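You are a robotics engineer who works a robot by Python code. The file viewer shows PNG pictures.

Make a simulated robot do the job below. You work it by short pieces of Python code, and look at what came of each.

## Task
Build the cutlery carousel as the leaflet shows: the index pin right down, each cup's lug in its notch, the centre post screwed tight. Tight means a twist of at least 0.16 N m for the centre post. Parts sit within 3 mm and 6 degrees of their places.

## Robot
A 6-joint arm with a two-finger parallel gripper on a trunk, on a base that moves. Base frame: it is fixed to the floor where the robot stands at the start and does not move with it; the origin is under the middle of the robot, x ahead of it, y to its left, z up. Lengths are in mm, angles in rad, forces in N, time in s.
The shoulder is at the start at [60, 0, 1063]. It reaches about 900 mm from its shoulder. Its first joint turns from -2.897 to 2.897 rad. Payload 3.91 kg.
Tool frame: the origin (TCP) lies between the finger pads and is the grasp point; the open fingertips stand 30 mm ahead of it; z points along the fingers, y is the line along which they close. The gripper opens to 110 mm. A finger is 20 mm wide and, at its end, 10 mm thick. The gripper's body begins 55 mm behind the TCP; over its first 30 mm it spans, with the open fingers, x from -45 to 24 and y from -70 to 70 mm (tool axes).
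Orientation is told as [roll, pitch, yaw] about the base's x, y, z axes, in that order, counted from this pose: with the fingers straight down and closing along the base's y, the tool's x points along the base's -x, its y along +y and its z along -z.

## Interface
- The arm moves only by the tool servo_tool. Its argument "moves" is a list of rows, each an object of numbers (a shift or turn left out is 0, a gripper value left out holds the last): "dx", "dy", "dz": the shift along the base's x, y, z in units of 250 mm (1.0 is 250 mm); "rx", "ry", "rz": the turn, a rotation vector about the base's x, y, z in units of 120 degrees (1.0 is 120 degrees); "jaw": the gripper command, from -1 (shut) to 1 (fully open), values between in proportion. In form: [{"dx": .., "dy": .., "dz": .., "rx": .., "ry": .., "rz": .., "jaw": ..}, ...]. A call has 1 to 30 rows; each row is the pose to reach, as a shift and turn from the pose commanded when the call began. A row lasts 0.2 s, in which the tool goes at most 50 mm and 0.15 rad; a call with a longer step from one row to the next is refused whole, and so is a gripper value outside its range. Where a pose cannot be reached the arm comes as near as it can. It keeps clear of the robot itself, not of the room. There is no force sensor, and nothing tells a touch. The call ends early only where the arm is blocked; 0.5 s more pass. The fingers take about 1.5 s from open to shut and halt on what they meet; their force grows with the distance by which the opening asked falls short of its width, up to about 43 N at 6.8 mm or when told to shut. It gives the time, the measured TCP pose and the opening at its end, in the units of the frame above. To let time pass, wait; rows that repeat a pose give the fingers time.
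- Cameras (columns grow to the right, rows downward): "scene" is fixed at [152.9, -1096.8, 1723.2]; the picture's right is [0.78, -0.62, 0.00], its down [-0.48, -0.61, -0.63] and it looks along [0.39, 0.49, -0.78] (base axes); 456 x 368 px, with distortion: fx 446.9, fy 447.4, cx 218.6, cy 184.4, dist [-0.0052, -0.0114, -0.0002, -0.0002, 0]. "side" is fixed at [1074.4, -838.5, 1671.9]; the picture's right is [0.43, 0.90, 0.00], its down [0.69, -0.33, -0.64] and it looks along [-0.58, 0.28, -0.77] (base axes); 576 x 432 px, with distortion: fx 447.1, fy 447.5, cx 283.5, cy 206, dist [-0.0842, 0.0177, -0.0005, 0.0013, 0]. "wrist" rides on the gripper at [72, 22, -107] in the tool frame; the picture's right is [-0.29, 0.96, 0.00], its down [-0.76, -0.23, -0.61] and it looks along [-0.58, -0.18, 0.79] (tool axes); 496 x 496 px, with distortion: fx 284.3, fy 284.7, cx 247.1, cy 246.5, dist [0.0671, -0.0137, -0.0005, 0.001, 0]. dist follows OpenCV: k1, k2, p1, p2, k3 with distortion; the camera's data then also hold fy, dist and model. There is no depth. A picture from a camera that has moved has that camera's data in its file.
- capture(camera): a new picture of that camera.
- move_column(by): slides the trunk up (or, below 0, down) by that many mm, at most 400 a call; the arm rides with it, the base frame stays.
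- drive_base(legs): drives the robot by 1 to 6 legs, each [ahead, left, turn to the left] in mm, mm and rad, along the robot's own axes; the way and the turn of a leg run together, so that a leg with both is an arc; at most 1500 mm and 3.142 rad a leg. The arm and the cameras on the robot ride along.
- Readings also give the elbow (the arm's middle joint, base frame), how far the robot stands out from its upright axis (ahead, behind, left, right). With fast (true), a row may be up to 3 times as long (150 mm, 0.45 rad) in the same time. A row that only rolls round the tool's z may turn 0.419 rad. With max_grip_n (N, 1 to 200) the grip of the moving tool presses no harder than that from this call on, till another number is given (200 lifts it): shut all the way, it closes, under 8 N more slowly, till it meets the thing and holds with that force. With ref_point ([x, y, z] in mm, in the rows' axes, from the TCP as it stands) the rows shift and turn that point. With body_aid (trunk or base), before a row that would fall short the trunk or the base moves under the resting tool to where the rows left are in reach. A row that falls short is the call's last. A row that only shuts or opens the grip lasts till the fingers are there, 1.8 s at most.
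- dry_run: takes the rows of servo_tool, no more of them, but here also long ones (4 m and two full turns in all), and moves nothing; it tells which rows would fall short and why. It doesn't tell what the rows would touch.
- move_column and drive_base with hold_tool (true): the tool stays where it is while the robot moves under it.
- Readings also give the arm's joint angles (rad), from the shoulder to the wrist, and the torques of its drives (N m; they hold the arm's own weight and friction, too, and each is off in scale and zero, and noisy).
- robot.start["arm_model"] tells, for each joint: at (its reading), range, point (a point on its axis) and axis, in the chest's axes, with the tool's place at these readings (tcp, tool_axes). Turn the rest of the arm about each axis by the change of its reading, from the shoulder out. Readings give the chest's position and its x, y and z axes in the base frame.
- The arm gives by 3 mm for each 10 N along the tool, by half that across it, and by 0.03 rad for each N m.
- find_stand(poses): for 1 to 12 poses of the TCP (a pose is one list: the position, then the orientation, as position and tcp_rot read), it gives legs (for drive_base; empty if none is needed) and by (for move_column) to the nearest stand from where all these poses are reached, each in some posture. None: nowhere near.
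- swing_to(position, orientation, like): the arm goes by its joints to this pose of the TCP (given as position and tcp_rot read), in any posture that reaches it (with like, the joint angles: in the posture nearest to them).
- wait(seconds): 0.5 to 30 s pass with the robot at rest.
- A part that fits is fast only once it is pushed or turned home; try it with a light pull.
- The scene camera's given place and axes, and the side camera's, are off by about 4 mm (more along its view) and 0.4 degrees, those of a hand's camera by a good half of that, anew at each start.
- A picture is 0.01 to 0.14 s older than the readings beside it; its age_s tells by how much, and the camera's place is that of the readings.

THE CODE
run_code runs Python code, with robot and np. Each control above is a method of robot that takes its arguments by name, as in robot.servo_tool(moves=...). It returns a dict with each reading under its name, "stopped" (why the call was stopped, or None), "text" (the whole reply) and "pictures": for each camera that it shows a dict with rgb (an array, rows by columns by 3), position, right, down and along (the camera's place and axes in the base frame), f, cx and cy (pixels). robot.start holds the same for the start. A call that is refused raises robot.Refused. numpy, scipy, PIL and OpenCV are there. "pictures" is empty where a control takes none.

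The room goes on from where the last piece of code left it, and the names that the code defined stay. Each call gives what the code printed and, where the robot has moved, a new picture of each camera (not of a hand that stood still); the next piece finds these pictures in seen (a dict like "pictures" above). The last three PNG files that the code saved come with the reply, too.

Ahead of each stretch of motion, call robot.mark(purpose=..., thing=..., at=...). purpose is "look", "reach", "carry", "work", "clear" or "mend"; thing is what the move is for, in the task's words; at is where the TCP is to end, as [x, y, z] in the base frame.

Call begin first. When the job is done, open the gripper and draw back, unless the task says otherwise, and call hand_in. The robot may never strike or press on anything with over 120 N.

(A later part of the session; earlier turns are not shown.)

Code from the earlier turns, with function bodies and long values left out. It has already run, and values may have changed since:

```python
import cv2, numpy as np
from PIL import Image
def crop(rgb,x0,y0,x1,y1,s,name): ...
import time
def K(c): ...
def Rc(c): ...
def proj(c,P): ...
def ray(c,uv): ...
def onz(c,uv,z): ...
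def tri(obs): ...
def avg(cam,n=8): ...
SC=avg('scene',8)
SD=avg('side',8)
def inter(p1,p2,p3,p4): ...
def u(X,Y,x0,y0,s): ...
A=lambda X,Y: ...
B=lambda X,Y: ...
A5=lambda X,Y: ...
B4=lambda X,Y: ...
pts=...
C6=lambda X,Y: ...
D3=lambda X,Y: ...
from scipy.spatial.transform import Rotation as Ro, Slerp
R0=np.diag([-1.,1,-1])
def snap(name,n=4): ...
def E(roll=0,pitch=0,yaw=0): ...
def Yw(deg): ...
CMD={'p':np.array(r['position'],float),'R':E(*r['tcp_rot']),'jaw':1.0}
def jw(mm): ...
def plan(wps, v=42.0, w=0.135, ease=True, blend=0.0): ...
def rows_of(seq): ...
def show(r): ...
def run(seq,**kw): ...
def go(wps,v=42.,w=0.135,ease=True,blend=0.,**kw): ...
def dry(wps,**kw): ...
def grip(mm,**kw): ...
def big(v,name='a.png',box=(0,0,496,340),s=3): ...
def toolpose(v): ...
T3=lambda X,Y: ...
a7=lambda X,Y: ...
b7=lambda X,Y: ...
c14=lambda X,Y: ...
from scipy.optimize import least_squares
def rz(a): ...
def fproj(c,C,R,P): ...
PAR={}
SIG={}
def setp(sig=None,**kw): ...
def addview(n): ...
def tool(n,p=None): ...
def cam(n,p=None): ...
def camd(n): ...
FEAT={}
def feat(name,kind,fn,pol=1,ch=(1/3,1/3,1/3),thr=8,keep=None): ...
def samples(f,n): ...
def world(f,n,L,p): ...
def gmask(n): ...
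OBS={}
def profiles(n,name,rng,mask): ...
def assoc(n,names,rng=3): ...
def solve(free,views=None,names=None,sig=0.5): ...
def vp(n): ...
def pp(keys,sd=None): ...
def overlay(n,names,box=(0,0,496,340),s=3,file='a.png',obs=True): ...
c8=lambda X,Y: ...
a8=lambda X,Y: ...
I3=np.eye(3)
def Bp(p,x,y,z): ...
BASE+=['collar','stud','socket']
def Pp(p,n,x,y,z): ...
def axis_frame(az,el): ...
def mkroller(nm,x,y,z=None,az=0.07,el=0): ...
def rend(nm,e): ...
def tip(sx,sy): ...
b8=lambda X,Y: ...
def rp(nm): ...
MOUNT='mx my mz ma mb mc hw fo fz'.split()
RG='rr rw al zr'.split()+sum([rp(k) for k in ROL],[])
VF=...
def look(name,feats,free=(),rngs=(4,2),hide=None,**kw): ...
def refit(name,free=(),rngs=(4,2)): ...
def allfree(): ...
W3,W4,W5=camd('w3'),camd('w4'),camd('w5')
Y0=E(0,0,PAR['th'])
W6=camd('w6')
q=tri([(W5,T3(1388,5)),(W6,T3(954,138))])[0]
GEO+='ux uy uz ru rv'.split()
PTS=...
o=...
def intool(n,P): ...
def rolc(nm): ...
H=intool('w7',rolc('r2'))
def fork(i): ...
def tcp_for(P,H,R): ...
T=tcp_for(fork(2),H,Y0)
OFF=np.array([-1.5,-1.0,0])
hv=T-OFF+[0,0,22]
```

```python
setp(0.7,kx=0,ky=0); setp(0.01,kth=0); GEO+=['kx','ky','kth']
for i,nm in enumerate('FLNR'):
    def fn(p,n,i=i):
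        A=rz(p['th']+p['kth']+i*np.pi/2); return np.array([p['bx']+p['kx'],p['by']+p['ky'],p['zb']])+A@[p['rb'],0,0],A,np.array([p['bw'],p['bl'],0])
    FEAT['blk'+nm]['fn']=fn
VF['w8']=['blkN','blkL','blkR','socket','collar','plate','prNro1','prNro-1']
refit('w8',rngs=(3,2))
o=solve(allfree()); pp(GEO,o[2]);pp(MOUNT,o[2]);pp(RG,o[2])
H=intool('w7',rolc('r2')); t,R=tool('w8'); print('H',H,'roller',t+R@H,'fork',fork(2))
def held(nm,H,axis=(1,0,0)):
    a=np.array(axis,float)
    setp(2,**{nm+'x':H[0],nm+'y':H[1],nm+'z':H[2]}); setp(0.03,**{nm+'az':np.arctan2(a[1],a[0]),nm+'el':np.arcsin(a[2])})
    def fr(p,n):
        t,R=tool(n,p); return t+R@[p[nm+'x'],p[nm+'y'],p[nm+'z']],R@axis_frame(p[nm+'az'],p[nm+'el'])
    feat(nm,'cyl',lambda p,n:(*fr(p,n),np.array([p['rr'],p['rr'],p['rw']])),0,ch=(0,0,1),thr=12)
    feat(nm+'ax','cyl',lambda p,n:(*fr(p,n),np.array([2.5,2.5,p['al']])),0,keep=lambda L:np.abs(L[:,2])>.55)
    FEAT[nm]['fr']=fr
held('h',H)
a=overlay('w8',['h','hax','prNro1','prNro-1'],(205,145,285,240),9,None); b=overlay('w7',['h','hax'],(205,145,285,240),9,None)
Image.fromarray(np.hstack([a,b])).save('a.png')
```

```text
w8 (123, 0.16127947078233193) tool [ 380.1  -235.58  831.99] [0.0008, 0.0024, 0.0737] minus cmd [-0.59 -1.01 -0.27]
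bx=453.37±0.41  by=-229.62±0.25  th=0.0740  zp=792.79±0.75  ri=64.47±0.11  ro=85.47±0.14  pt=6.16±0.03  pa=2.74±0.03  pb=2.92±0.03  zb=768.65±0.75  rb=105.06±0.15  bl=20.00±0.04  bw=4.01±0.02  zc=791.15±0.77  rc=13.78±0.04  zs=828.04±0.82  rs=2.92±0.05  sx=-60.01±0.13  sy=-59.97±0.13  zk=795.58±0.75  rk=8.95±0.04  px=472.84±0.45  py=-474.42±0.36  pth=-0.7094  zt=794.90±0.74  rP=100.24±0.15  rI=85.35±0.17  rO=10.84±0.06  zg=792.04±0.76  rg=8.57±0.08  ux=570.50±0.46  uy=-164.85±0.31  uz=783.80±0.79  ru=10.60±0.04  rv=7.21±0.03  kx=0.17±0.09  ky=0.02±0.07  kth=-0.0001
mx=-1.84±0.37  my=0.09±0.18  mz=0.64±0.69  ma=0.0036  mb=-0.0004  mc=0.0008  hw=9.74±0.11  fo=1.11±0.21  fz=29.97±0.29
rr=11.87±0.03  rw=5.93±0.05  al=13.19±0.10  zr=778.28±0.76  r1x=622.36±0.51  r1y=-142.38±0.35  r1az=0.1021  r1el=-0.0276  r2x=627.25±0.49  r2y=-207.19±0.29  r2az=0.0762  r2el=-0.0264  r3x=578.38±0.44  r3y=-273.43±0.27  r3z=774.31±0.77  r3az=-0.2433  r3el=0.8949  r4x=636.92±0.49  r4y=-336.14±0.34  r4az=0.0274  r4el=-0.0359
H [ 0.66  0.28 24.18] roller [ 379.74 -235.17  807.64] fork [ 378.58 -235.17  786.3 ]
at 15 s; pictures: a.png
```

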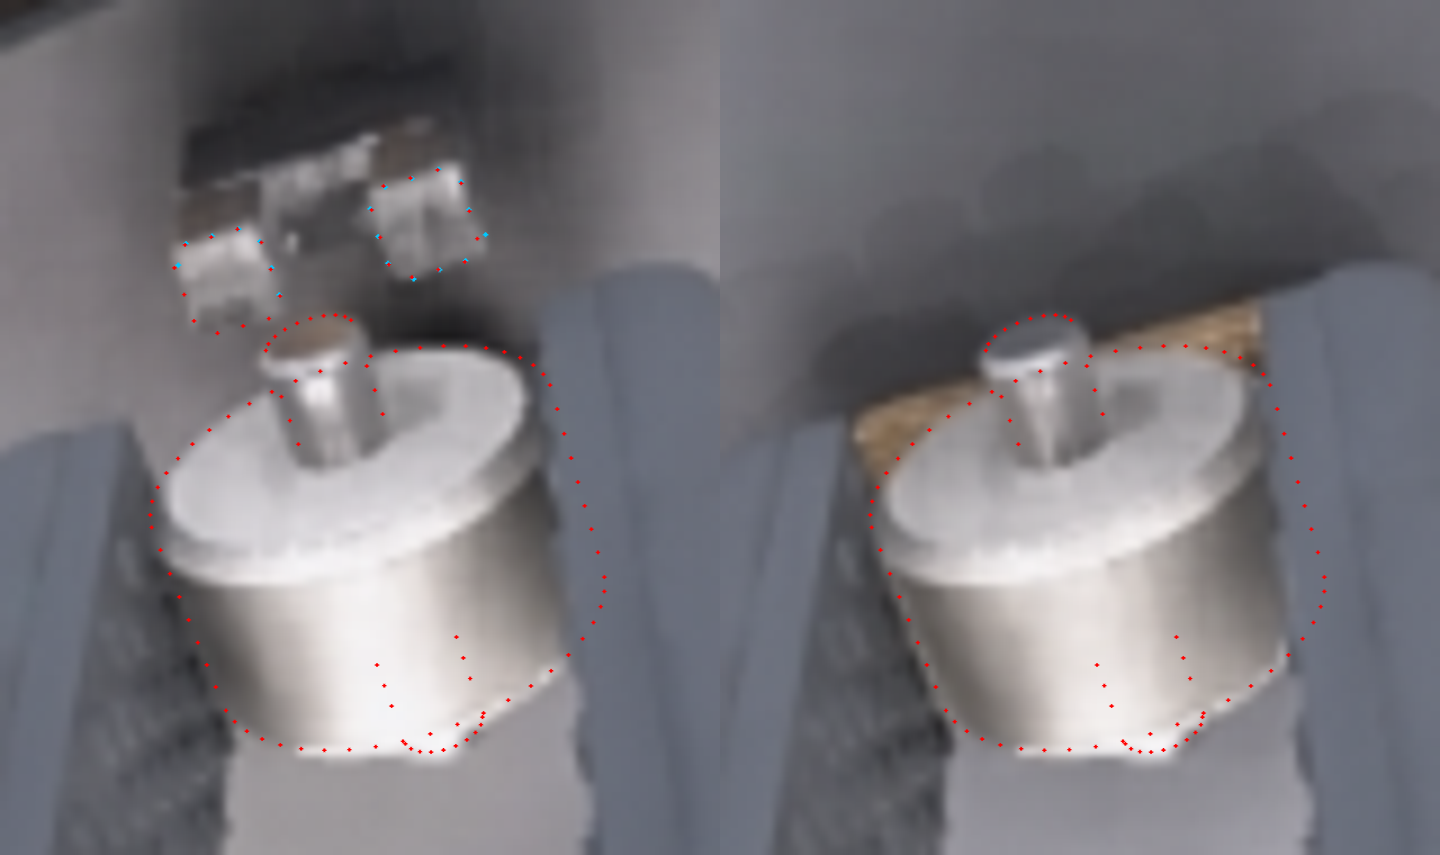

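```python
p=CMD['p']+[-1.2,0.1,0]
go([(p+[0,0,-3],Y0,None,4),(p+[0,0,-21],Y0,None,7)])
v=look('w9',['blkN','blkL','socket','plate']); t,R=tool('w9'); print('roller',t+R@H,'fork',fork(2))
overlay('w9',VF['w9']+['h','hax','prNro1','prNro-1'],(130,90,330,260),6);
```

```text
t 16.3 pos [379.0, -235.6, 812.0] rot [0.002, 0.005, 0.073] open 23.1 stop None | cmd [ 379.49 -234.47  811.26] [0.0, 0.0, 0.0741]
  q [-0.197, 0.744, 0.0, 2.161, 0.017, 0.239, 0.101] tau [1.05, -12.3, 0.83, -0.16, -0.07, 0.17, -0.1]
w9 (69, 0.12466858323911907) tool [ 378.68 -235.63  812.06] [0.0028, 0.0034, 0.0734] minus cmd [-0.81 -1.16  0.79]
roller [ 377.92 -235.34  787.87] fork [ 378.58 -235.17  786.3 ]
at 17 s; pictures: scene, wrist, side, a.png
```

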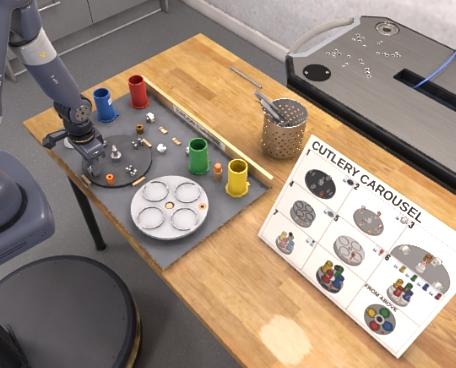

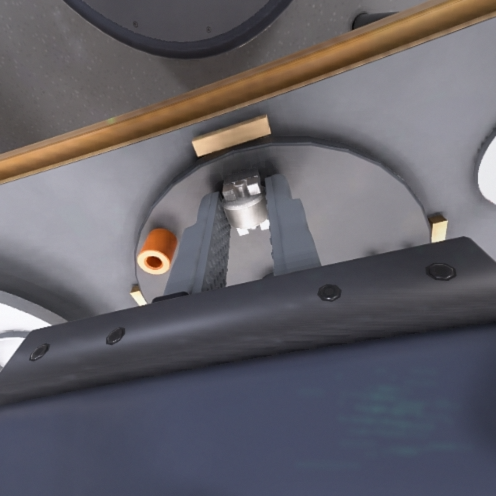

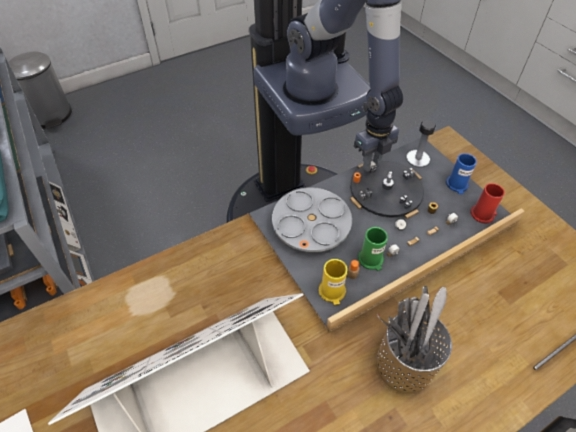

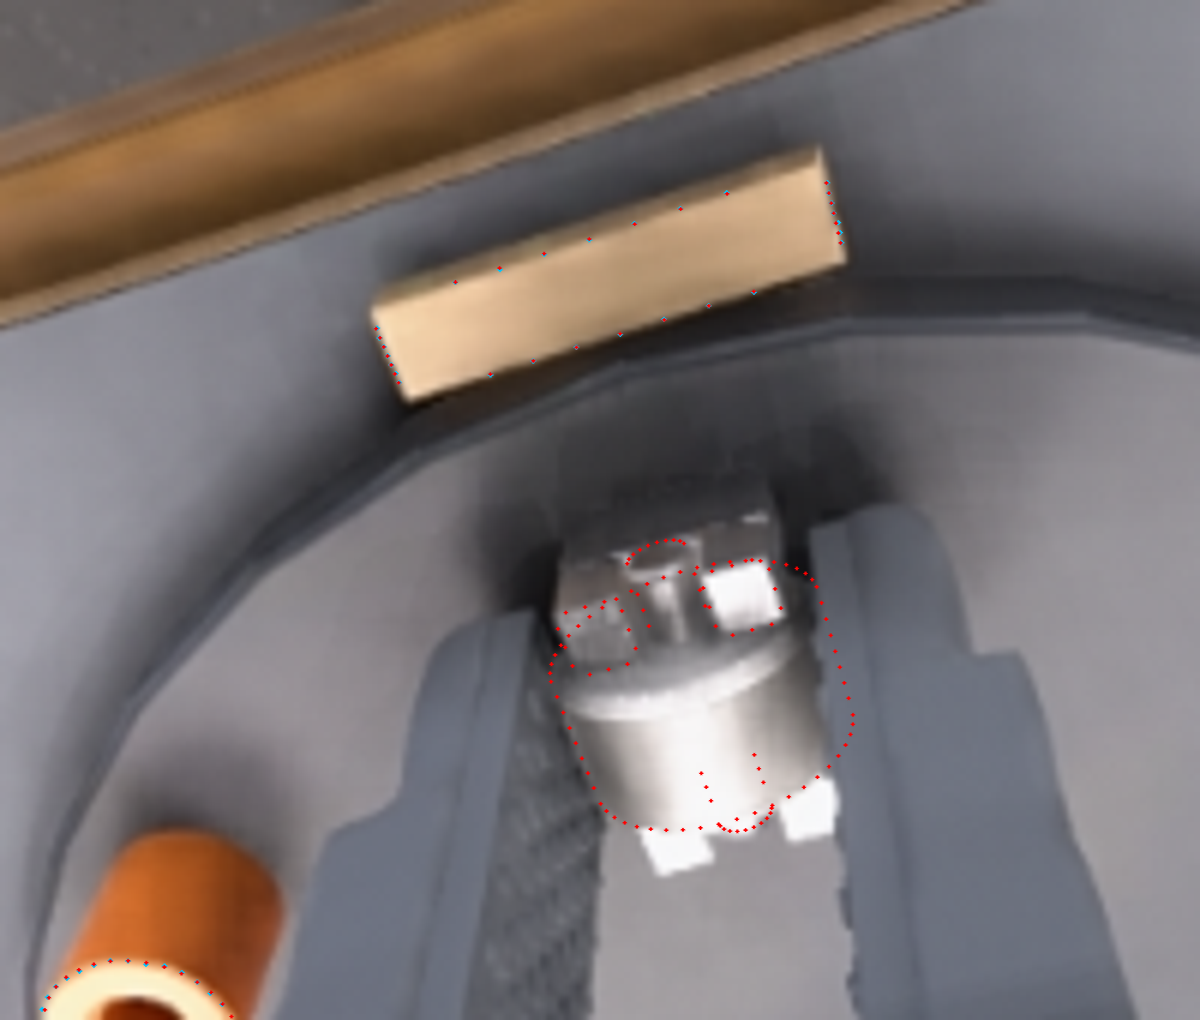

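```python
def blk(i): return Bp(PAR,105.1*np.cos(i*np.pi/2)+.1,105.1*np.sin(i*np.pi/2),PAR['zb'])
known={'socket':Bp(PAR,-60,-60,PAR['zk']),'bush':np.array([PAR['ux'],PAR['uy'],PAR['uz']]),'collar':Bp(PAR,0,0,PAR['zc']),'blockN':blk(2),'blockR':blk(3),'blockF':blk(0),
 'idx hole':Pp(PAR,'w2',85.2,0,0),'plate hole':Pp(PAR,'w2',0,0,-1.5),'r1':rolc('r1')+[0,0,1],'r2':rolc('r2')+[0,0,1]}
def calib(c,idx):
    def mk(x):
        d=dict(c); R=Rc(c)@Ro.from_rotvec(x[3:]*.007).as_matrix(); d.update(position=c['position']+x[:3]*4,right=R[0],down=R[1],along=R[2]); return d
    def f(x):
        d=mk(x); return np.r_[np.concatenate([(proj(d,P)[0]-pts[k][idx])/(.6 if k[0]=='r' else .25) for k,P in known.items()]),x]
    o=least_squares(f,np.zeros(6)); print(o.x,np.abs(o.fun[:-6]).max()); return mk(o.x)
SCc,SDc=calib(SC,0),calib(SD,1)
P1={}
for k,(a,b) in pts.items():
    P,e=tri([(SCc,a),(SDc,b)]); P1[k]=P; print(k,P,e)
```

```text
[ 0.01 -0.54  0.84 -0.36 -0.46 -1.25] 0.9545877601934762
[-0.14 -0.13  0.17  0.46  0.19  0.33] 1.1219979601366958
socket [ 398.04 -293.96  795.25] [0.2, 0.2]
bush [ 570.25 -165.23  783.95] [0.1, 0.1]
spindle top [ 453.65 -230.72  829.48] [0.3, 0.3]
collar [ 453.7  -229.41  791.12] [0.1, 0.1]
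blockN [ 348.62 -237.95  769.16] [0.2, 0.2]
blockR [ 461.44 -333.82  767.74] [0.4, 0.4]
blockF [ 558.4  -222.31  769.45] [0.1, 0.1]
plate hole [ 472.6  -474.32  794.27] [0.2, 0.2]
idx hole [ 537.32 -529.71  793.94] [0.2, 0.2]
pin top [ 645.96 -456.43  813.11] [0.6, 0.6]
green [ 626.49 -394.45  859.16] [0.5, 0.5]
yellow [ 661.96 -521.06  860.46] [0.2, 0.2]
blue [524.85 -41.54 858.93] [0.2, 0.2]
red [640.42 -51.99 859.57] [0.1, 0.1]
post [395.49 -78.79 889.87] [0.6, 0.6]
postfoot [393.72 -76.81 766.59] [0.1, 0.1]
r1 [ 622.48 -142.06  779.79] [0.2, 0.2]
r2 [ 627.44 -207.01  779.  ] [0.1, 0.1]
r3 [ 632.1  -272.39  780.39] [0.0, 0.0]
matcorner [ 367.04 -601.32  758.68] [0.2, 0.2]
tablecorner [303.13 118.17 747.41] [0.9, 0.9]
rail [ 738.63 -573.06  801.37] [0.0, 0.0]
rail2 [696.35  16.39 805.72] [0.3, 0.3]
ylug [ 694.56 -529.12  769.1 ] [2.1, 2.1]
blug [553.8  -53.97 768.26] [0.2, 0.2]
at 17 s; pictures: none, as the robot has not moved
```

```python
robot.mark(purpose='clear',thing='roller in the near fork',at=[379,-235,870])
grip(36)
Rr1=Y0*E(np.radians(7),0,0); print(Rr1.as_matrix()@R0@[0,0,-1])
T=tcp_for(rolc('r1'),[0,0,25.3],Rr1); up=Rr1.as_matrix()[:,2]
robot.mark(purpose='reach',thing='second roller',at=T.round().tolist())
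hv=T-OFF+up*18
p=CMD['p']
go([(p+[0,0,30],Y0,None,25),(p+[25,4,66],Y0,40),([585,-160,872],Rr1),(hv+up*25,Rr1,None,30),(hv,Rr1,38,20)],blend=0.7)
v=look('w10',['blkF','r1','bushtop','bushin']); overlay('w10',VF['w10']); print(T+up*18)
```

```text
t 17.5 pos [377.3, -235.6, 811.5] rot [0.004, 0.006, 0.074] open 36.1 stop None | cmd [ 379.49 -234.47  811.26] [0.0, 0.0, 0.0741]
  q [-0.195, 0.747, 0.0, 2.161, 0.017, 0.237, 0.101] tau [-0.54, -12.36, 0.79, 0.31, -0.09, -0.03, -0.01]
[ 0.01 -0.12  0.99]
t 21.2 pos [622.9, -148.3, 820.4] rot [0.115, 0.001, 0.078] open 38.2 stop None | cmd [ 624.25 -146.64  821.26] [0.1222, 0.0, 0.0741]
  q [-0.229, 1.04, 0.0, 1.267, 0.161, 0.822, 0.038] tau [0.1, -19.67, 0.29, -2.66, 0.17, 0.08, -0.14]
w10 (139, 0.22480524488879228) tool [ 623.45 -147.76  820.49] [0.1166, 0.0012, 0.0768] minus cmd [-0.8  -1.12 -0.76]
[ 622.75 -147.64  821.26]
at 21 s; pictures: scene, wrist, side, a.png
```

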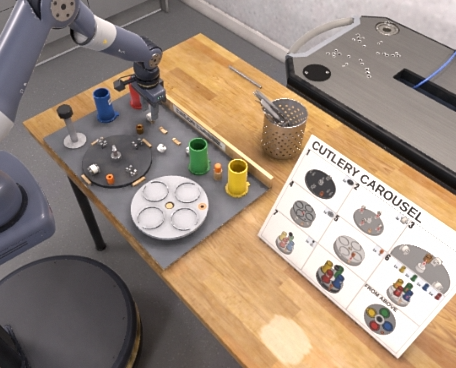

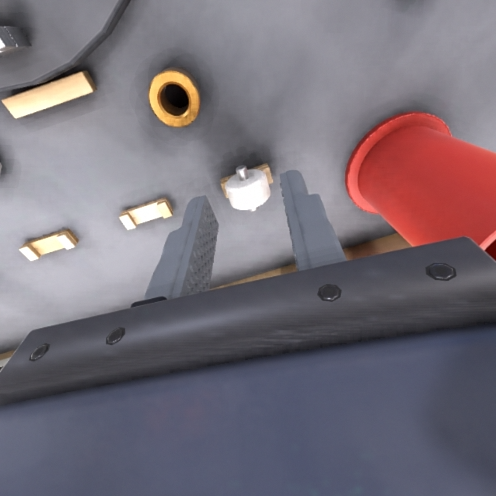

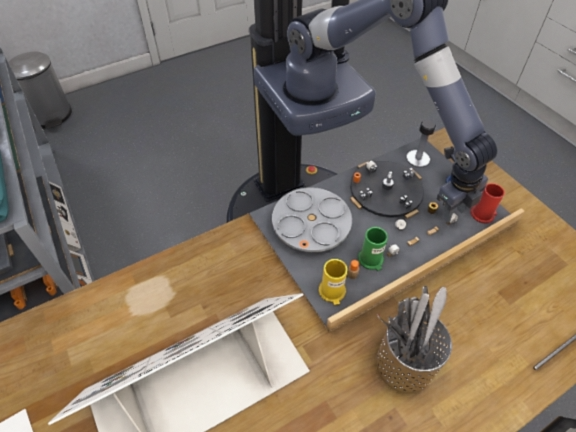

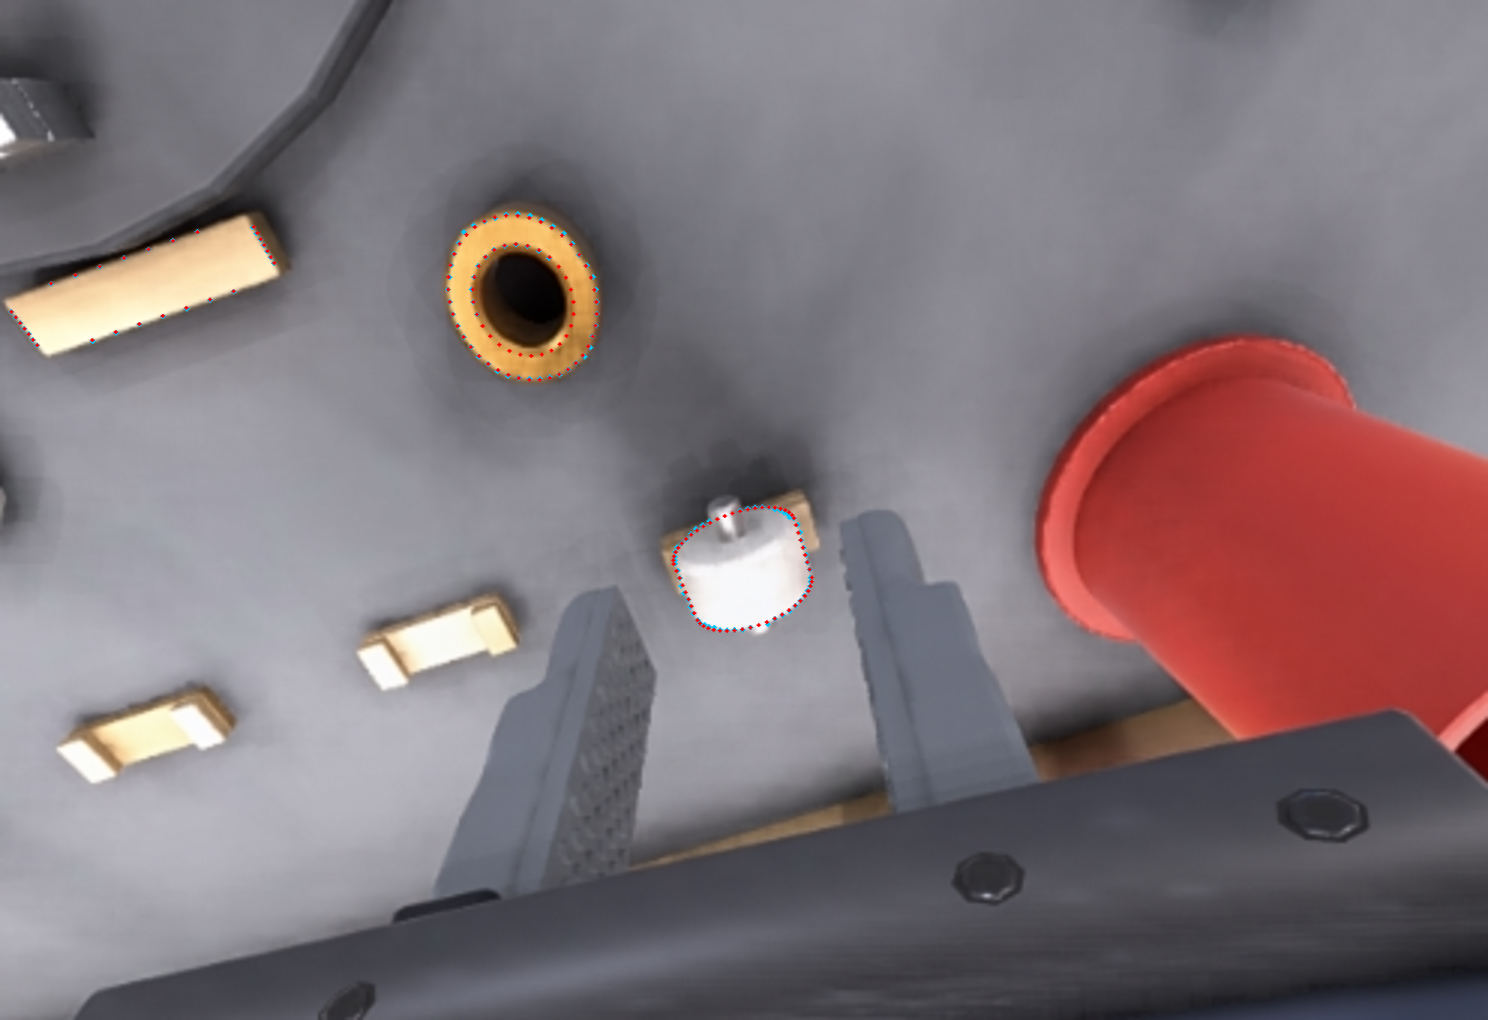

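```python
t,R=tool('w10'); p=CMD['p']+(T-t)
go([(p,Rr1,33)],v=12)
grip(0)
v=look('w11',['blkF','bushtop','bushin']); H=intool('w11',rolc('r1')); H[1]=0.1; print(H)
YL=E(0,0,PAR['th']+np.pi/2)
T=tcp_for(fork(1),H,YL); OFF=np.array([-1.0,-1.0,0]); hv=T-OFF+[0,0,22]
robot.mark(purpose='carry',thing='roller to the left fork',at=T.round().tolist())
p=CMD['p']
go([(p+up*35,Rr1,None,25),([595,-160,875],Yw(20)),([470,-156,872],YL),([hv[0],hv[1],855],YL,None,30),(hv,YL,None,20)],blend=0.7)
v=look('w12',[]); held('h',H); overlay('w12',BASE+['h','hax']);
```

```text
t 22.5 pos [622.6, -145.0, 805.2] rot [0.121, -0.001, 0.073] open 35.2 stop None | cmd [ 623.39 -144.34  804.16] [0.1222, 0.0, 0.0741]
  q [-0.23, 1.073, 0.0, 1.264, 0.169, 0.792, 0.033] tau [-0.08, -19.06, 0.31, -2.49, 0.19, 0.06, -0.08]
t 23.6 pos [622.7, -145.0, 805.5] rot [0.124, 0.002, 0.074] open 22.6 stop None | cmd [ 623.39 -144.34  804.16] [0.1222, 0.0, 0.0741]
  q [-0.23, 1.073, 0.0, 1.262, 0.173, 0.794, 0.03] tau [-0.1, -19.0, 0.54, -2.42, 0.02, -0.07, -0.1]
w11 (74, 0.17659269318147963) tool [ 623.05 -145.91  804.49] [0.1226, 0.0011, 0.0752] minus cmd [-0.35 -1.58  0.34]
[ 0.39  0.1  26.45]
t 27.7 pos [448.0, -155.7, 834.6] rot [0.002, 0.003, 1.641] open 22.6 stop None | cmd [ 448.9  -153.43  834.75] [0.0, 0.0, 1.6448]
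  q [-0.384, 0.752, 0.0, 1.887, -0.005, 0.504, -1.257] tau [0.01, -14.32, 0.54, -1.65, -0.08, 0.02, -0.07]
at 28 s; pictures: scene, wrist, side, a.png
```

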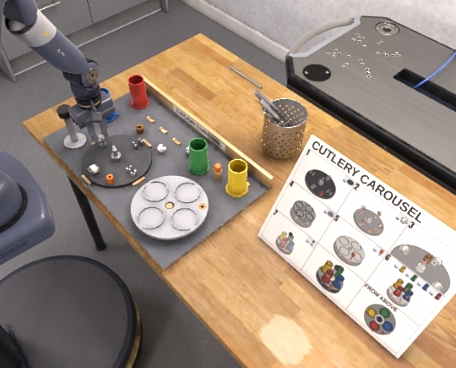

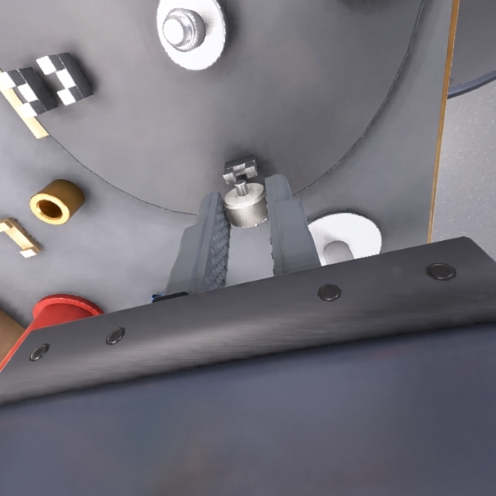

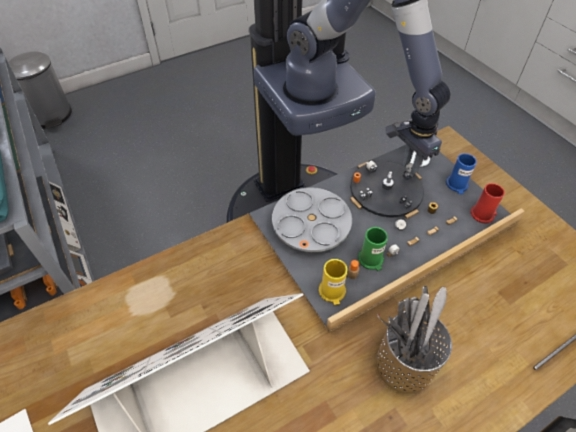

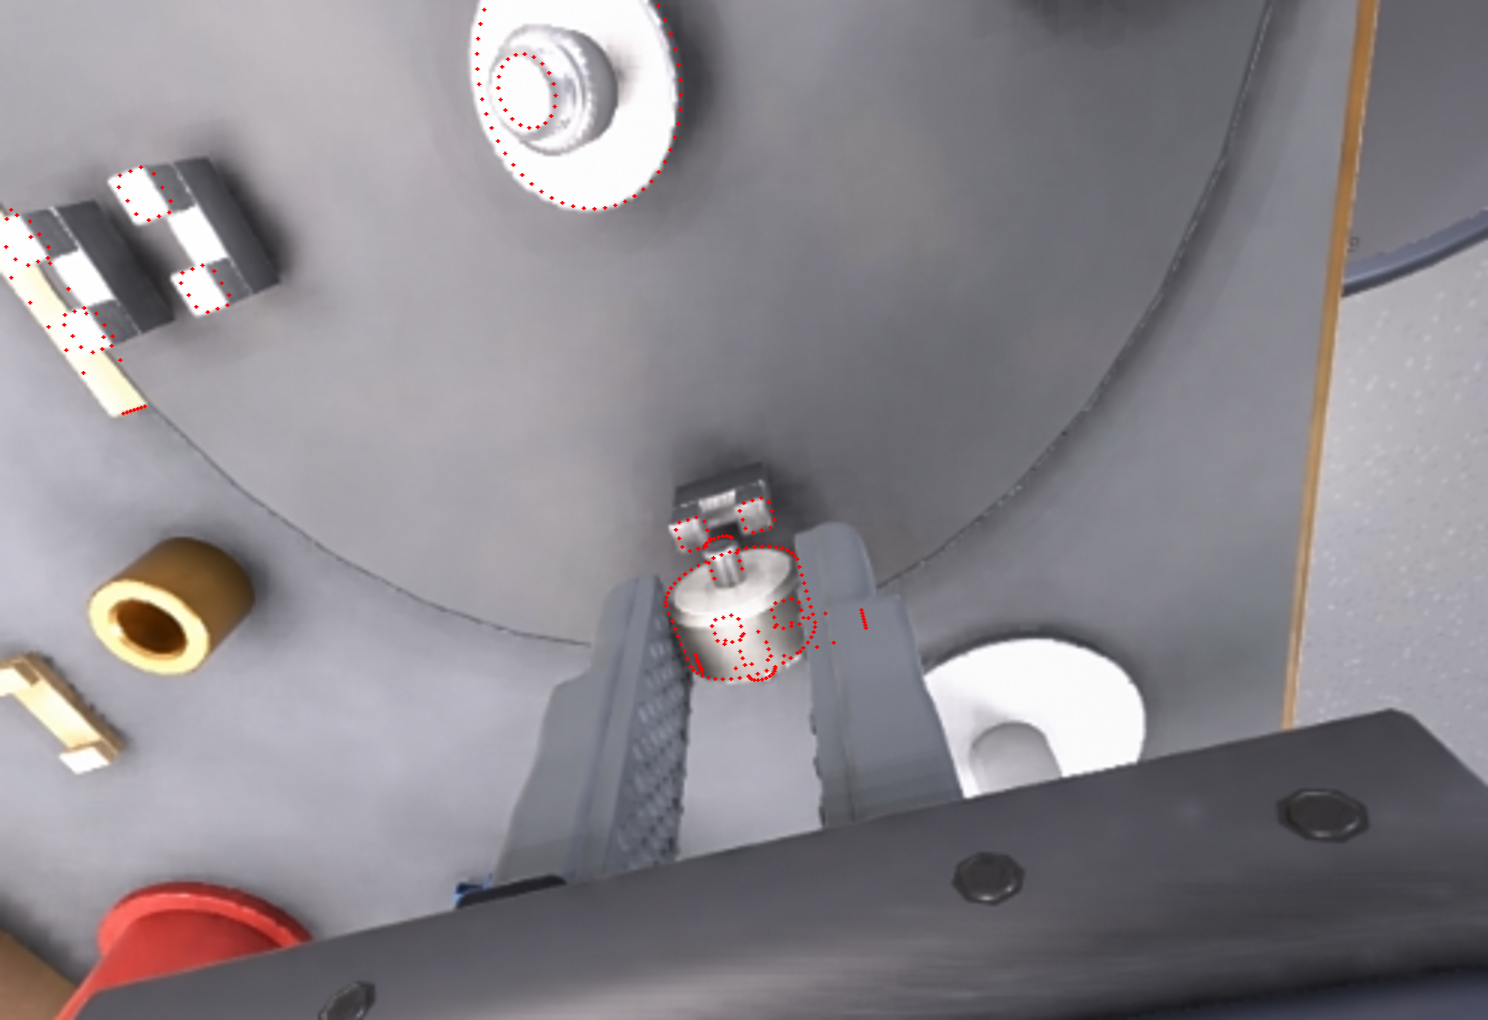

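```python
VF['w12']=['collar','prFri1','prFri-1','prFro1','prLri1','prLri-1','bushtop','bushin','blkF']
refit('w12',rngs=(3,2))
for k in ('r1','r2','r4'): setp(0.003,**{k+'el':0})
t0=time.time(); o=solve(allfree()); pp(GEO,o[2]);pp(MOUNT,o[2]);pp(RG,o[2]); print(time.time()-t0)
H=intool('w11',rolc('r1')); print(H); H[1]=0.1
def fitheld(n,H,axis=(1,0,0),sz=0.4,sa=0.01):
    held('h',H,axis); SIG['hz']=sz; SIG['hy']=.3; SIG['haz']=.01; SIG['hel']=sa
    for rng in (3,2):
        assoc(n,['h','hax'],rng); o=solve(['hx','hy','hz','haz','hel'],views=[n],names=['h','hax'])
    pp(['hx','hy','hz','haz','hel'],o[2]); return np.array([PAR['hx'],PAR['hy'],PAR['hz']])
def dropheld():
    for k in [k for k in OBS if k[1] in ('h','hax')]: OBS.pop(k)
H=fitheld('w12',H); t,R=tool('w12'); print('roller',t+R@H,'fork',fork(1),np.round(Ro.from_matrix(R@R0).as_euler('xyz'),4).tolist())
overlay('w12',['h','hax','prLri1','prLri-1'],(205,145,285,240),9); dropheld()
```

```text
w12 (162, 0.25482513736291) tool [ 446.94 -155.34  834.71] [0.0017, 0.0026, 1.6402] minus cmd [-1.95 -1.9  -0.04]
bx=453.65±0.30  by=-229.62±0.19  th=0.0738  zp=792.80±0.64  ri=64.44±0.10  ro=85.41±0.12  pt=6.15±0.03  pa=2.78±0.03  pb=2.93±0.03  zb=768.65±0.63  rb=105.01±0.13  bl=19.98±0.03  bw=4.02±0.02  zc=791.26±0.65  rc=13.83±0.03  zs=827.91±0.73  rs=2.92±0.05  sx=-60.00±0.12  sy=-59.93±0.12  zk=795.61±0.63  rk=8.94±0.04  px=473.01±0.37  py=-474.29±0.33  pth=-0.7101  zt=794.86±0.63  rP=100.19±0.14  rI=85.31±0.16  rO=10.83±0.06  zg=791.99±0.65  rg=8.55±0.08  ux=570.77±0.34  uy=-164.95±0.21  uz=783.73±0.63  ru=10.62±0.03  rv=7.20±0.02  kx=0.23±0.08  ky=0.04±0.06  kth=-0.0005
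mx=-1.85±0.29  my=0.05±0.15  mz=0.90±0.56  ma=0.0033  mb=-0.0013  mc=0.0013  hw=9.71±0.10  fo=1.04±0.17  fz=29.98±0.29
rr=11.84±0.03  rw=6.08±0.04  al=13.03±0.10  zr=778.35±0.65  r1x=622.58±0.39  r1y=-142.53±0.25  r1az=0.0909  r1el=-0.0040  r2x=627.48±0.38  r2y=-207.28±0.22  r2az=0.0732  r2el=-0.0024  r3x=578.63±0.34  r3y=-273.47±0.23  r3z=774.25±0.66  r3az=-0.2571  r3el=0.8787  r4x=637.10±0.40  r4y=-336.15±0.30  r4az=0.0376  r4el=-0.0044
10.962862968444824
[ 0.35  0.3  26.61]
hx=-0.21±0.19  hy=-0.2318  hz=26.64±0.34  haz=0.0008  hel=0.0020
roller [ 447.47 -155.3   808.25] fork [ 448.12 -154.82  786.3 ] [0.0017, 0.0028, 1.6401]
at 28 s; pictures: a.png
```

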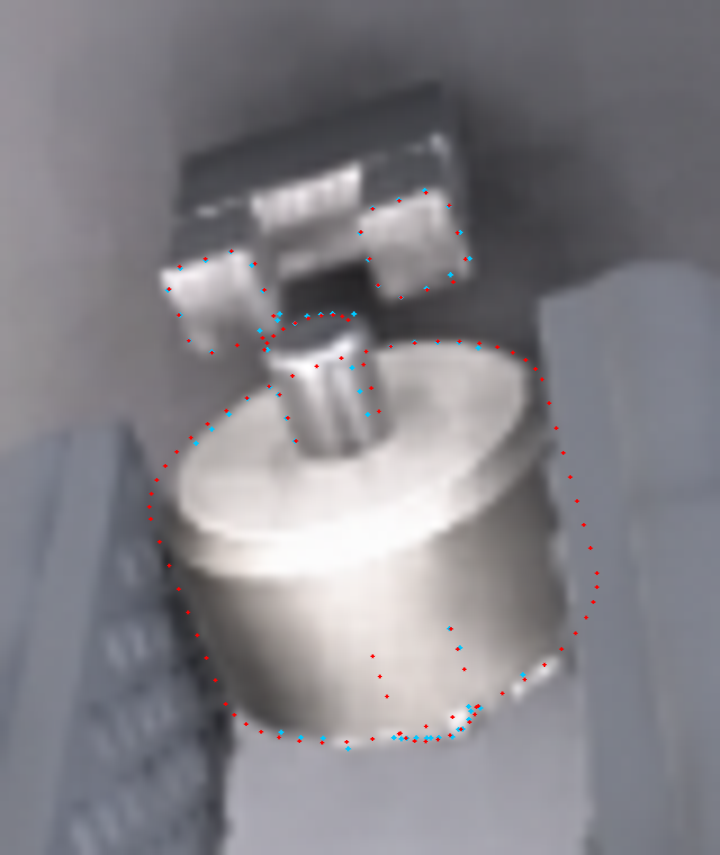

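```python
p=CMD['p']+[1.0,0.5,0]
go([(p+[0,0,-3],YL,None,4),(p+[0,0,-21.8],YL,None,7)])
v=look('w13',['collar','prFri1','prFri-1','prFro1','bushtop','bushin']); t,R=tool('w13'); print('roller',t+R@H,'fork',fork(1))
overlay('w13',VF['w13']+['h','hax','prLri1','prLri-1'],(130,90,330,260),6);
```

```text
t 28.9 pos [447.6, -154.3, 814.2] rot [0.002, 0.005, 1.639] open 22.6 stop None | cmd [ 449.9  -152.93  812.95] [0.0, 0.0, 1.6448]
  q [-0.382, 0.813, 0.0, 1.874, -0.007, 0.457, -1.255] tau [0.1, -13.06, 0.57, -0.69, 0.16, -0.29, -0.17]
w13 (124, 0.255629687999779) tool [ 448.68 -155.04  814.42] [0.001, 0.0044, 1.6388] minus cmd [-1.21 -2.11  1.46]
roller [ 448.88 -154.93  787.78] fork [ 448.12 -154.82  786.3 ]
at 30 s; pictures: scene, wrist, side, a.png
```

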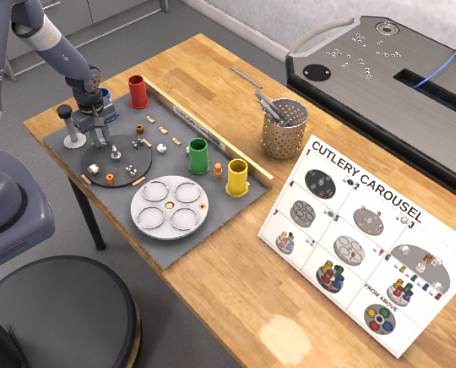

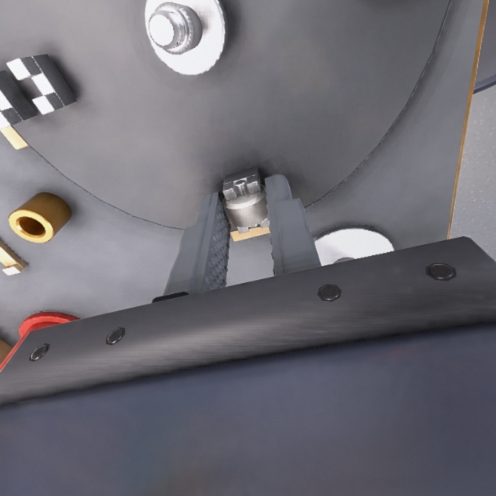

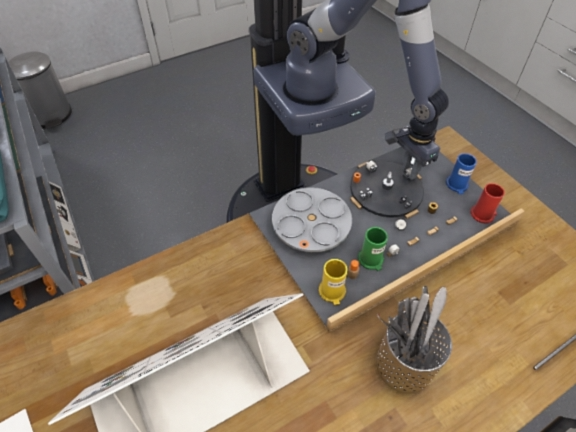

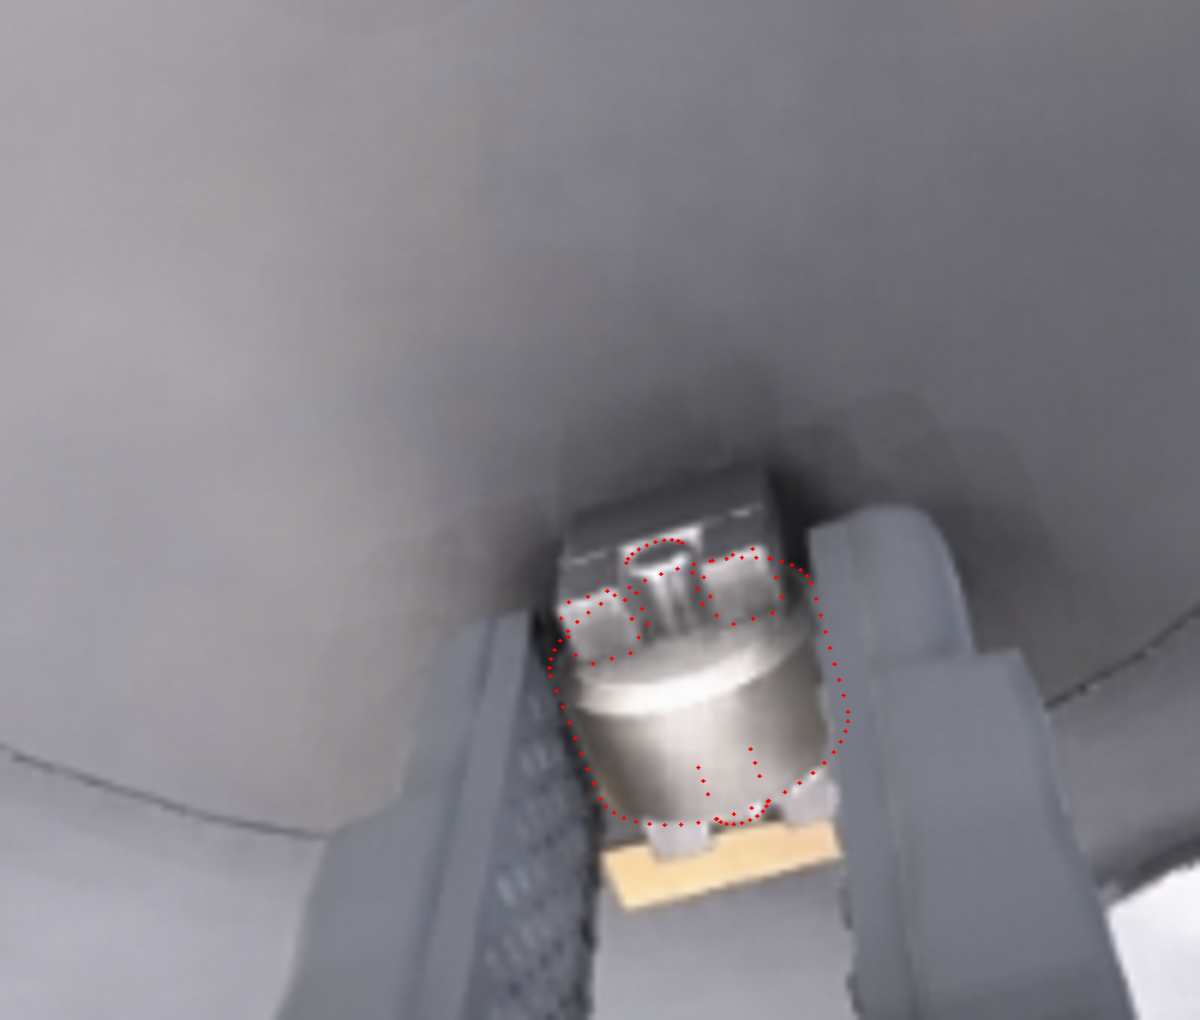

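```python
robot.mark(purpose='clear',thing='roller in the left fork',at=[448,-155,870])
grip(36)
Rr3=E(0,np.radians(-20),PAR['r3az'])
T=tcp_for(rolc('r3'),[0,0,25],Rr3); up=Rr3.as_matrix()[:,2]; print(T,up)
robot.mark(purpose='reach',thing='third roller, lying tilted on the mat',at=T.round().tolist())
hv=T-OFF+up*22
p=CMD['p']
wps=[(p+[0,0,30],YL,None,25),(p+[12,-10,64],Yw(84),40),([545,-258,868],E(0,np.radians(-17),np.radians(-10))),(hv+up*20,Rr3,None,30),(hv,Rr3,38,20)]
dry(wps)
go(wps,blend=0.7)
v=look('w14',['blkF','prFro1','prFro-1','prFri1','prFri-1','bushtop','bushin','r3']); overlay('w14',VF['w14']); print(T+up*22)
```

```text
t 30.6 pos [448.7, -155.3, 813.3] rot [0.003, 0.006, 1.648] open 36.1 stop None | cmd [ 449.9  -152.93  812.95] [0.0, 0.0, 1.6448]
  q [-0.382, 0.817, 0.0, 1.874, -0.009, 0.452, -1.264] tau [0.43, -15.3, 0.56, -1.14, -0.02, 0.09, -0.13]
[ 570.36 -271.3   797.74] [-0.33  0.09  0.94]
every row is in reach
t 35.5 pos [562.1, -270.6, 819.0] rot [0.001, -0.349, -0.254] open 37.3 stop None | cmd [ 564.08 -268.39  818.41] [0.0, -0.3491, -0.2571]
  q [-0.098, 0.86, 0.0, 1.799, -0.653, 0.188, 0.972] tau [0.05, -16.64, 0.86, -1.45, -0.09, -0.24, -0.16]
w14 (154, 0.36444385476903074) tool [ 562.86 -270.58  818.26] [0.0022, -0.3497, -0.2555] minus cmd [-1.22 -2.19 -0.16]
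[ 563.08 -269.39  818.41]
at 36 s; pictures: scene, wrist, side, a.png
```

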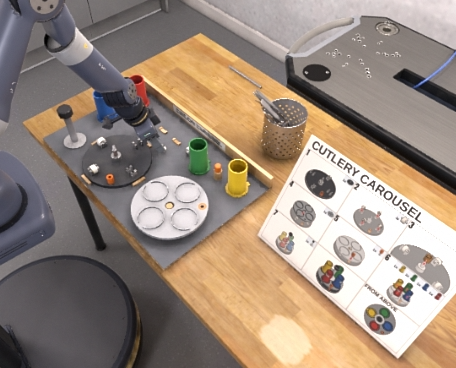

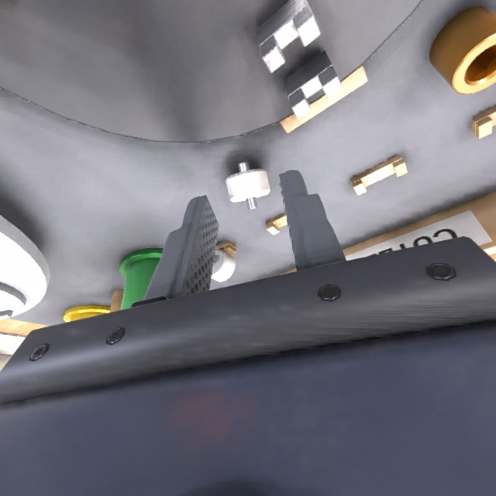

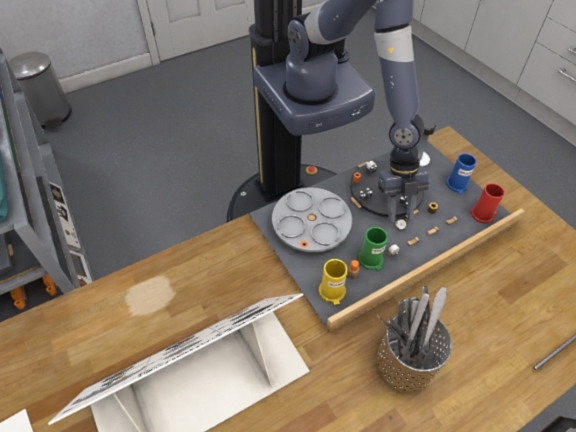

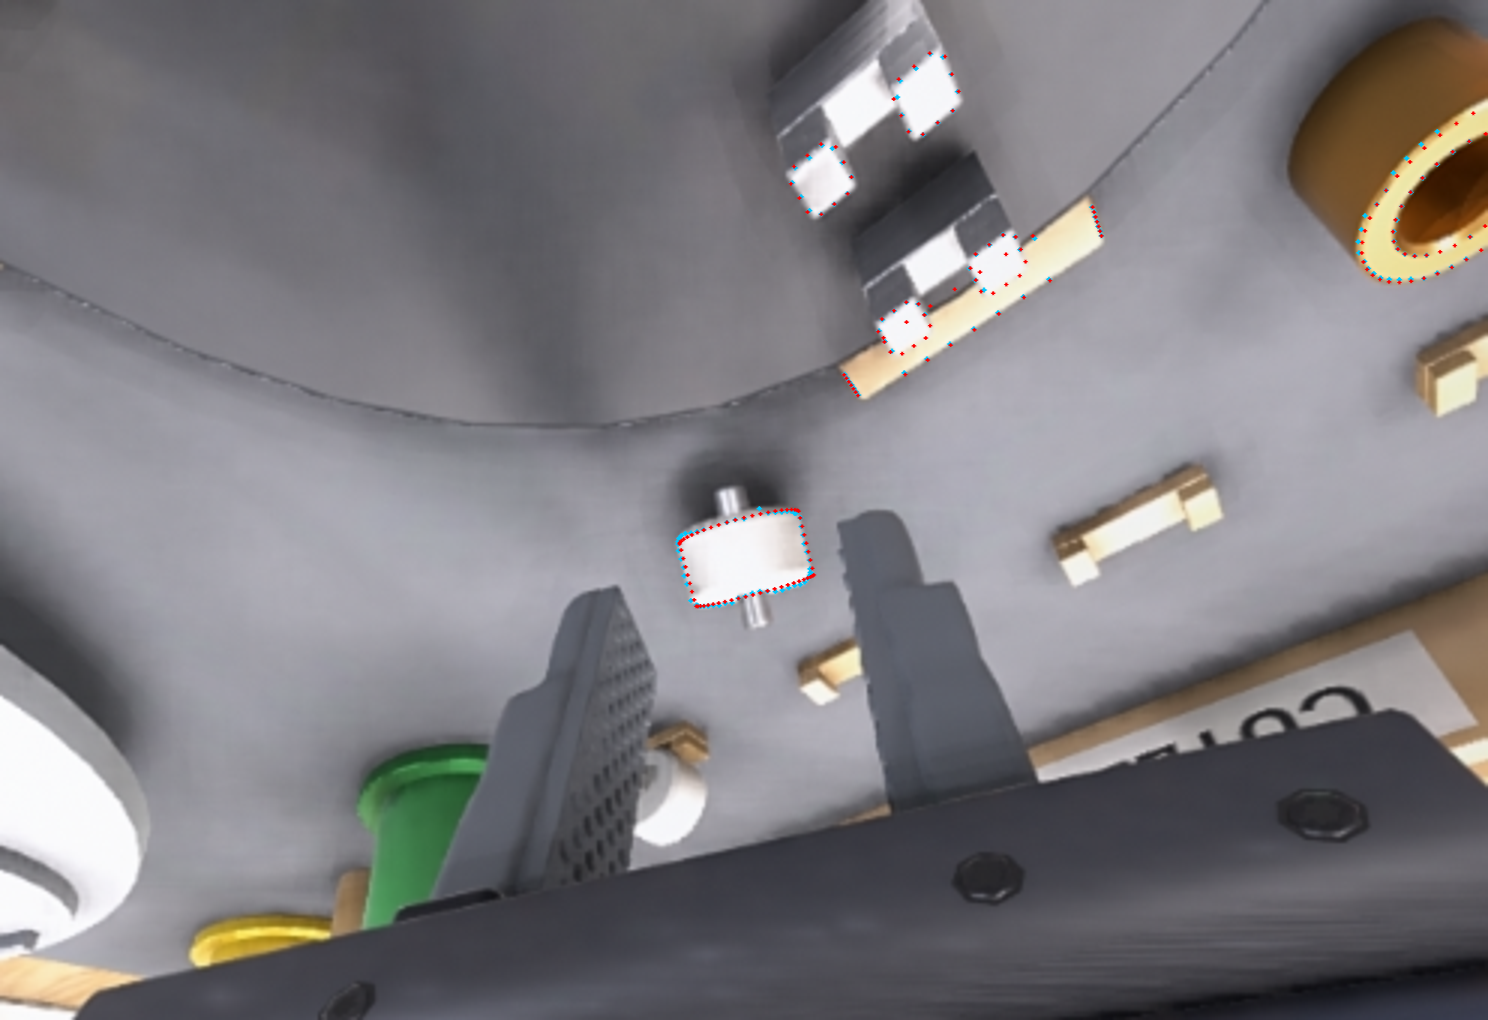

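```python
PTS+=[('w14',rend('r3',-1),T3(728,488),.5),('w14',rend('r3',1),T3(758,626),.5)]
o=solve(rp('r3')+vp('w14')+vp('w5')+vp('w6')+vp('w7'),views=['w5','w6','w7','w14']); pp(rp('r3'),o[2])
Rr3=E(0,np.radians(-20),PAR['r3az'])
T=tcp_for(rolc('r3'),[0,0,24.5],Rr3); t,R=tool('w14'); p=CMD['p']+(T-t); print(T,t)
dry([(p,Rr3,34)],v=12)
go([(p,Rr3,34)],v=10)
grip(0)
v=look('w15',['blkF','prFro1','prFro-1','prFri1','prFri-1']); H=intool('w15',rolc('r3')); ax=-tool('w15')[1].T@FEAT['r3']['fr'](PAR)[1][:,2]; print(H,ax)
H[1]=0.1; ax[1]=0; ax/=np.linalg.norm(ax); held('h',H,ax)
overlay('w15',['h','hax'],(195,145,295,245),9);
```

```text
r3x=578.63±0.04  r3y=-273.60±0.06  r3z=774.13±0.11  r3az=-0.2696  r3el=0.8824
[ 570.56 -271.37  797.15] [ 562.93 -270.56  818.19]
every row is in reach
t 36.6 pos [570.9, -272.0, 797.9] rot [-0.001, -0.346, -0.269] open 33.4 stop None | cmd [ 571.71 -269.2   797.37] [0.0, -0.3491, -0.2696]
  q [-0.096, 0.923, 0.0, 1.759, -0.742, 0.18, 1.077] tau [0.4, -16.51, 0.7, -1.27, -0.15, -0.27, -0.01]
t 38.0 pos [570.1, -272.3, 798.3] rot [-0.004, -0.343, -0.271] open 23.1 stop None | cmd [ 571.71 -269.2   797.37] [0.0, -0.3491, -0.2696]
  q [-0.098, 0.922, 0.0, 1.759, -0.73, 0.185, 1.065] tau [0.54, -16.28, 0.81, -1.24, 0.02, -0.32, -0.12]
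w15 (60, 0.2724765611132288) tool [ 569.63 -271.85  799.41] [-0.0029, -0.3442, -0.2714] minus cmd [-2.08 -2.65  2.04]
[-0.07  0.8  26.88] [0.86 0.   0.51]
at 38 s; pictures: scene, wrist, side, a.png
```

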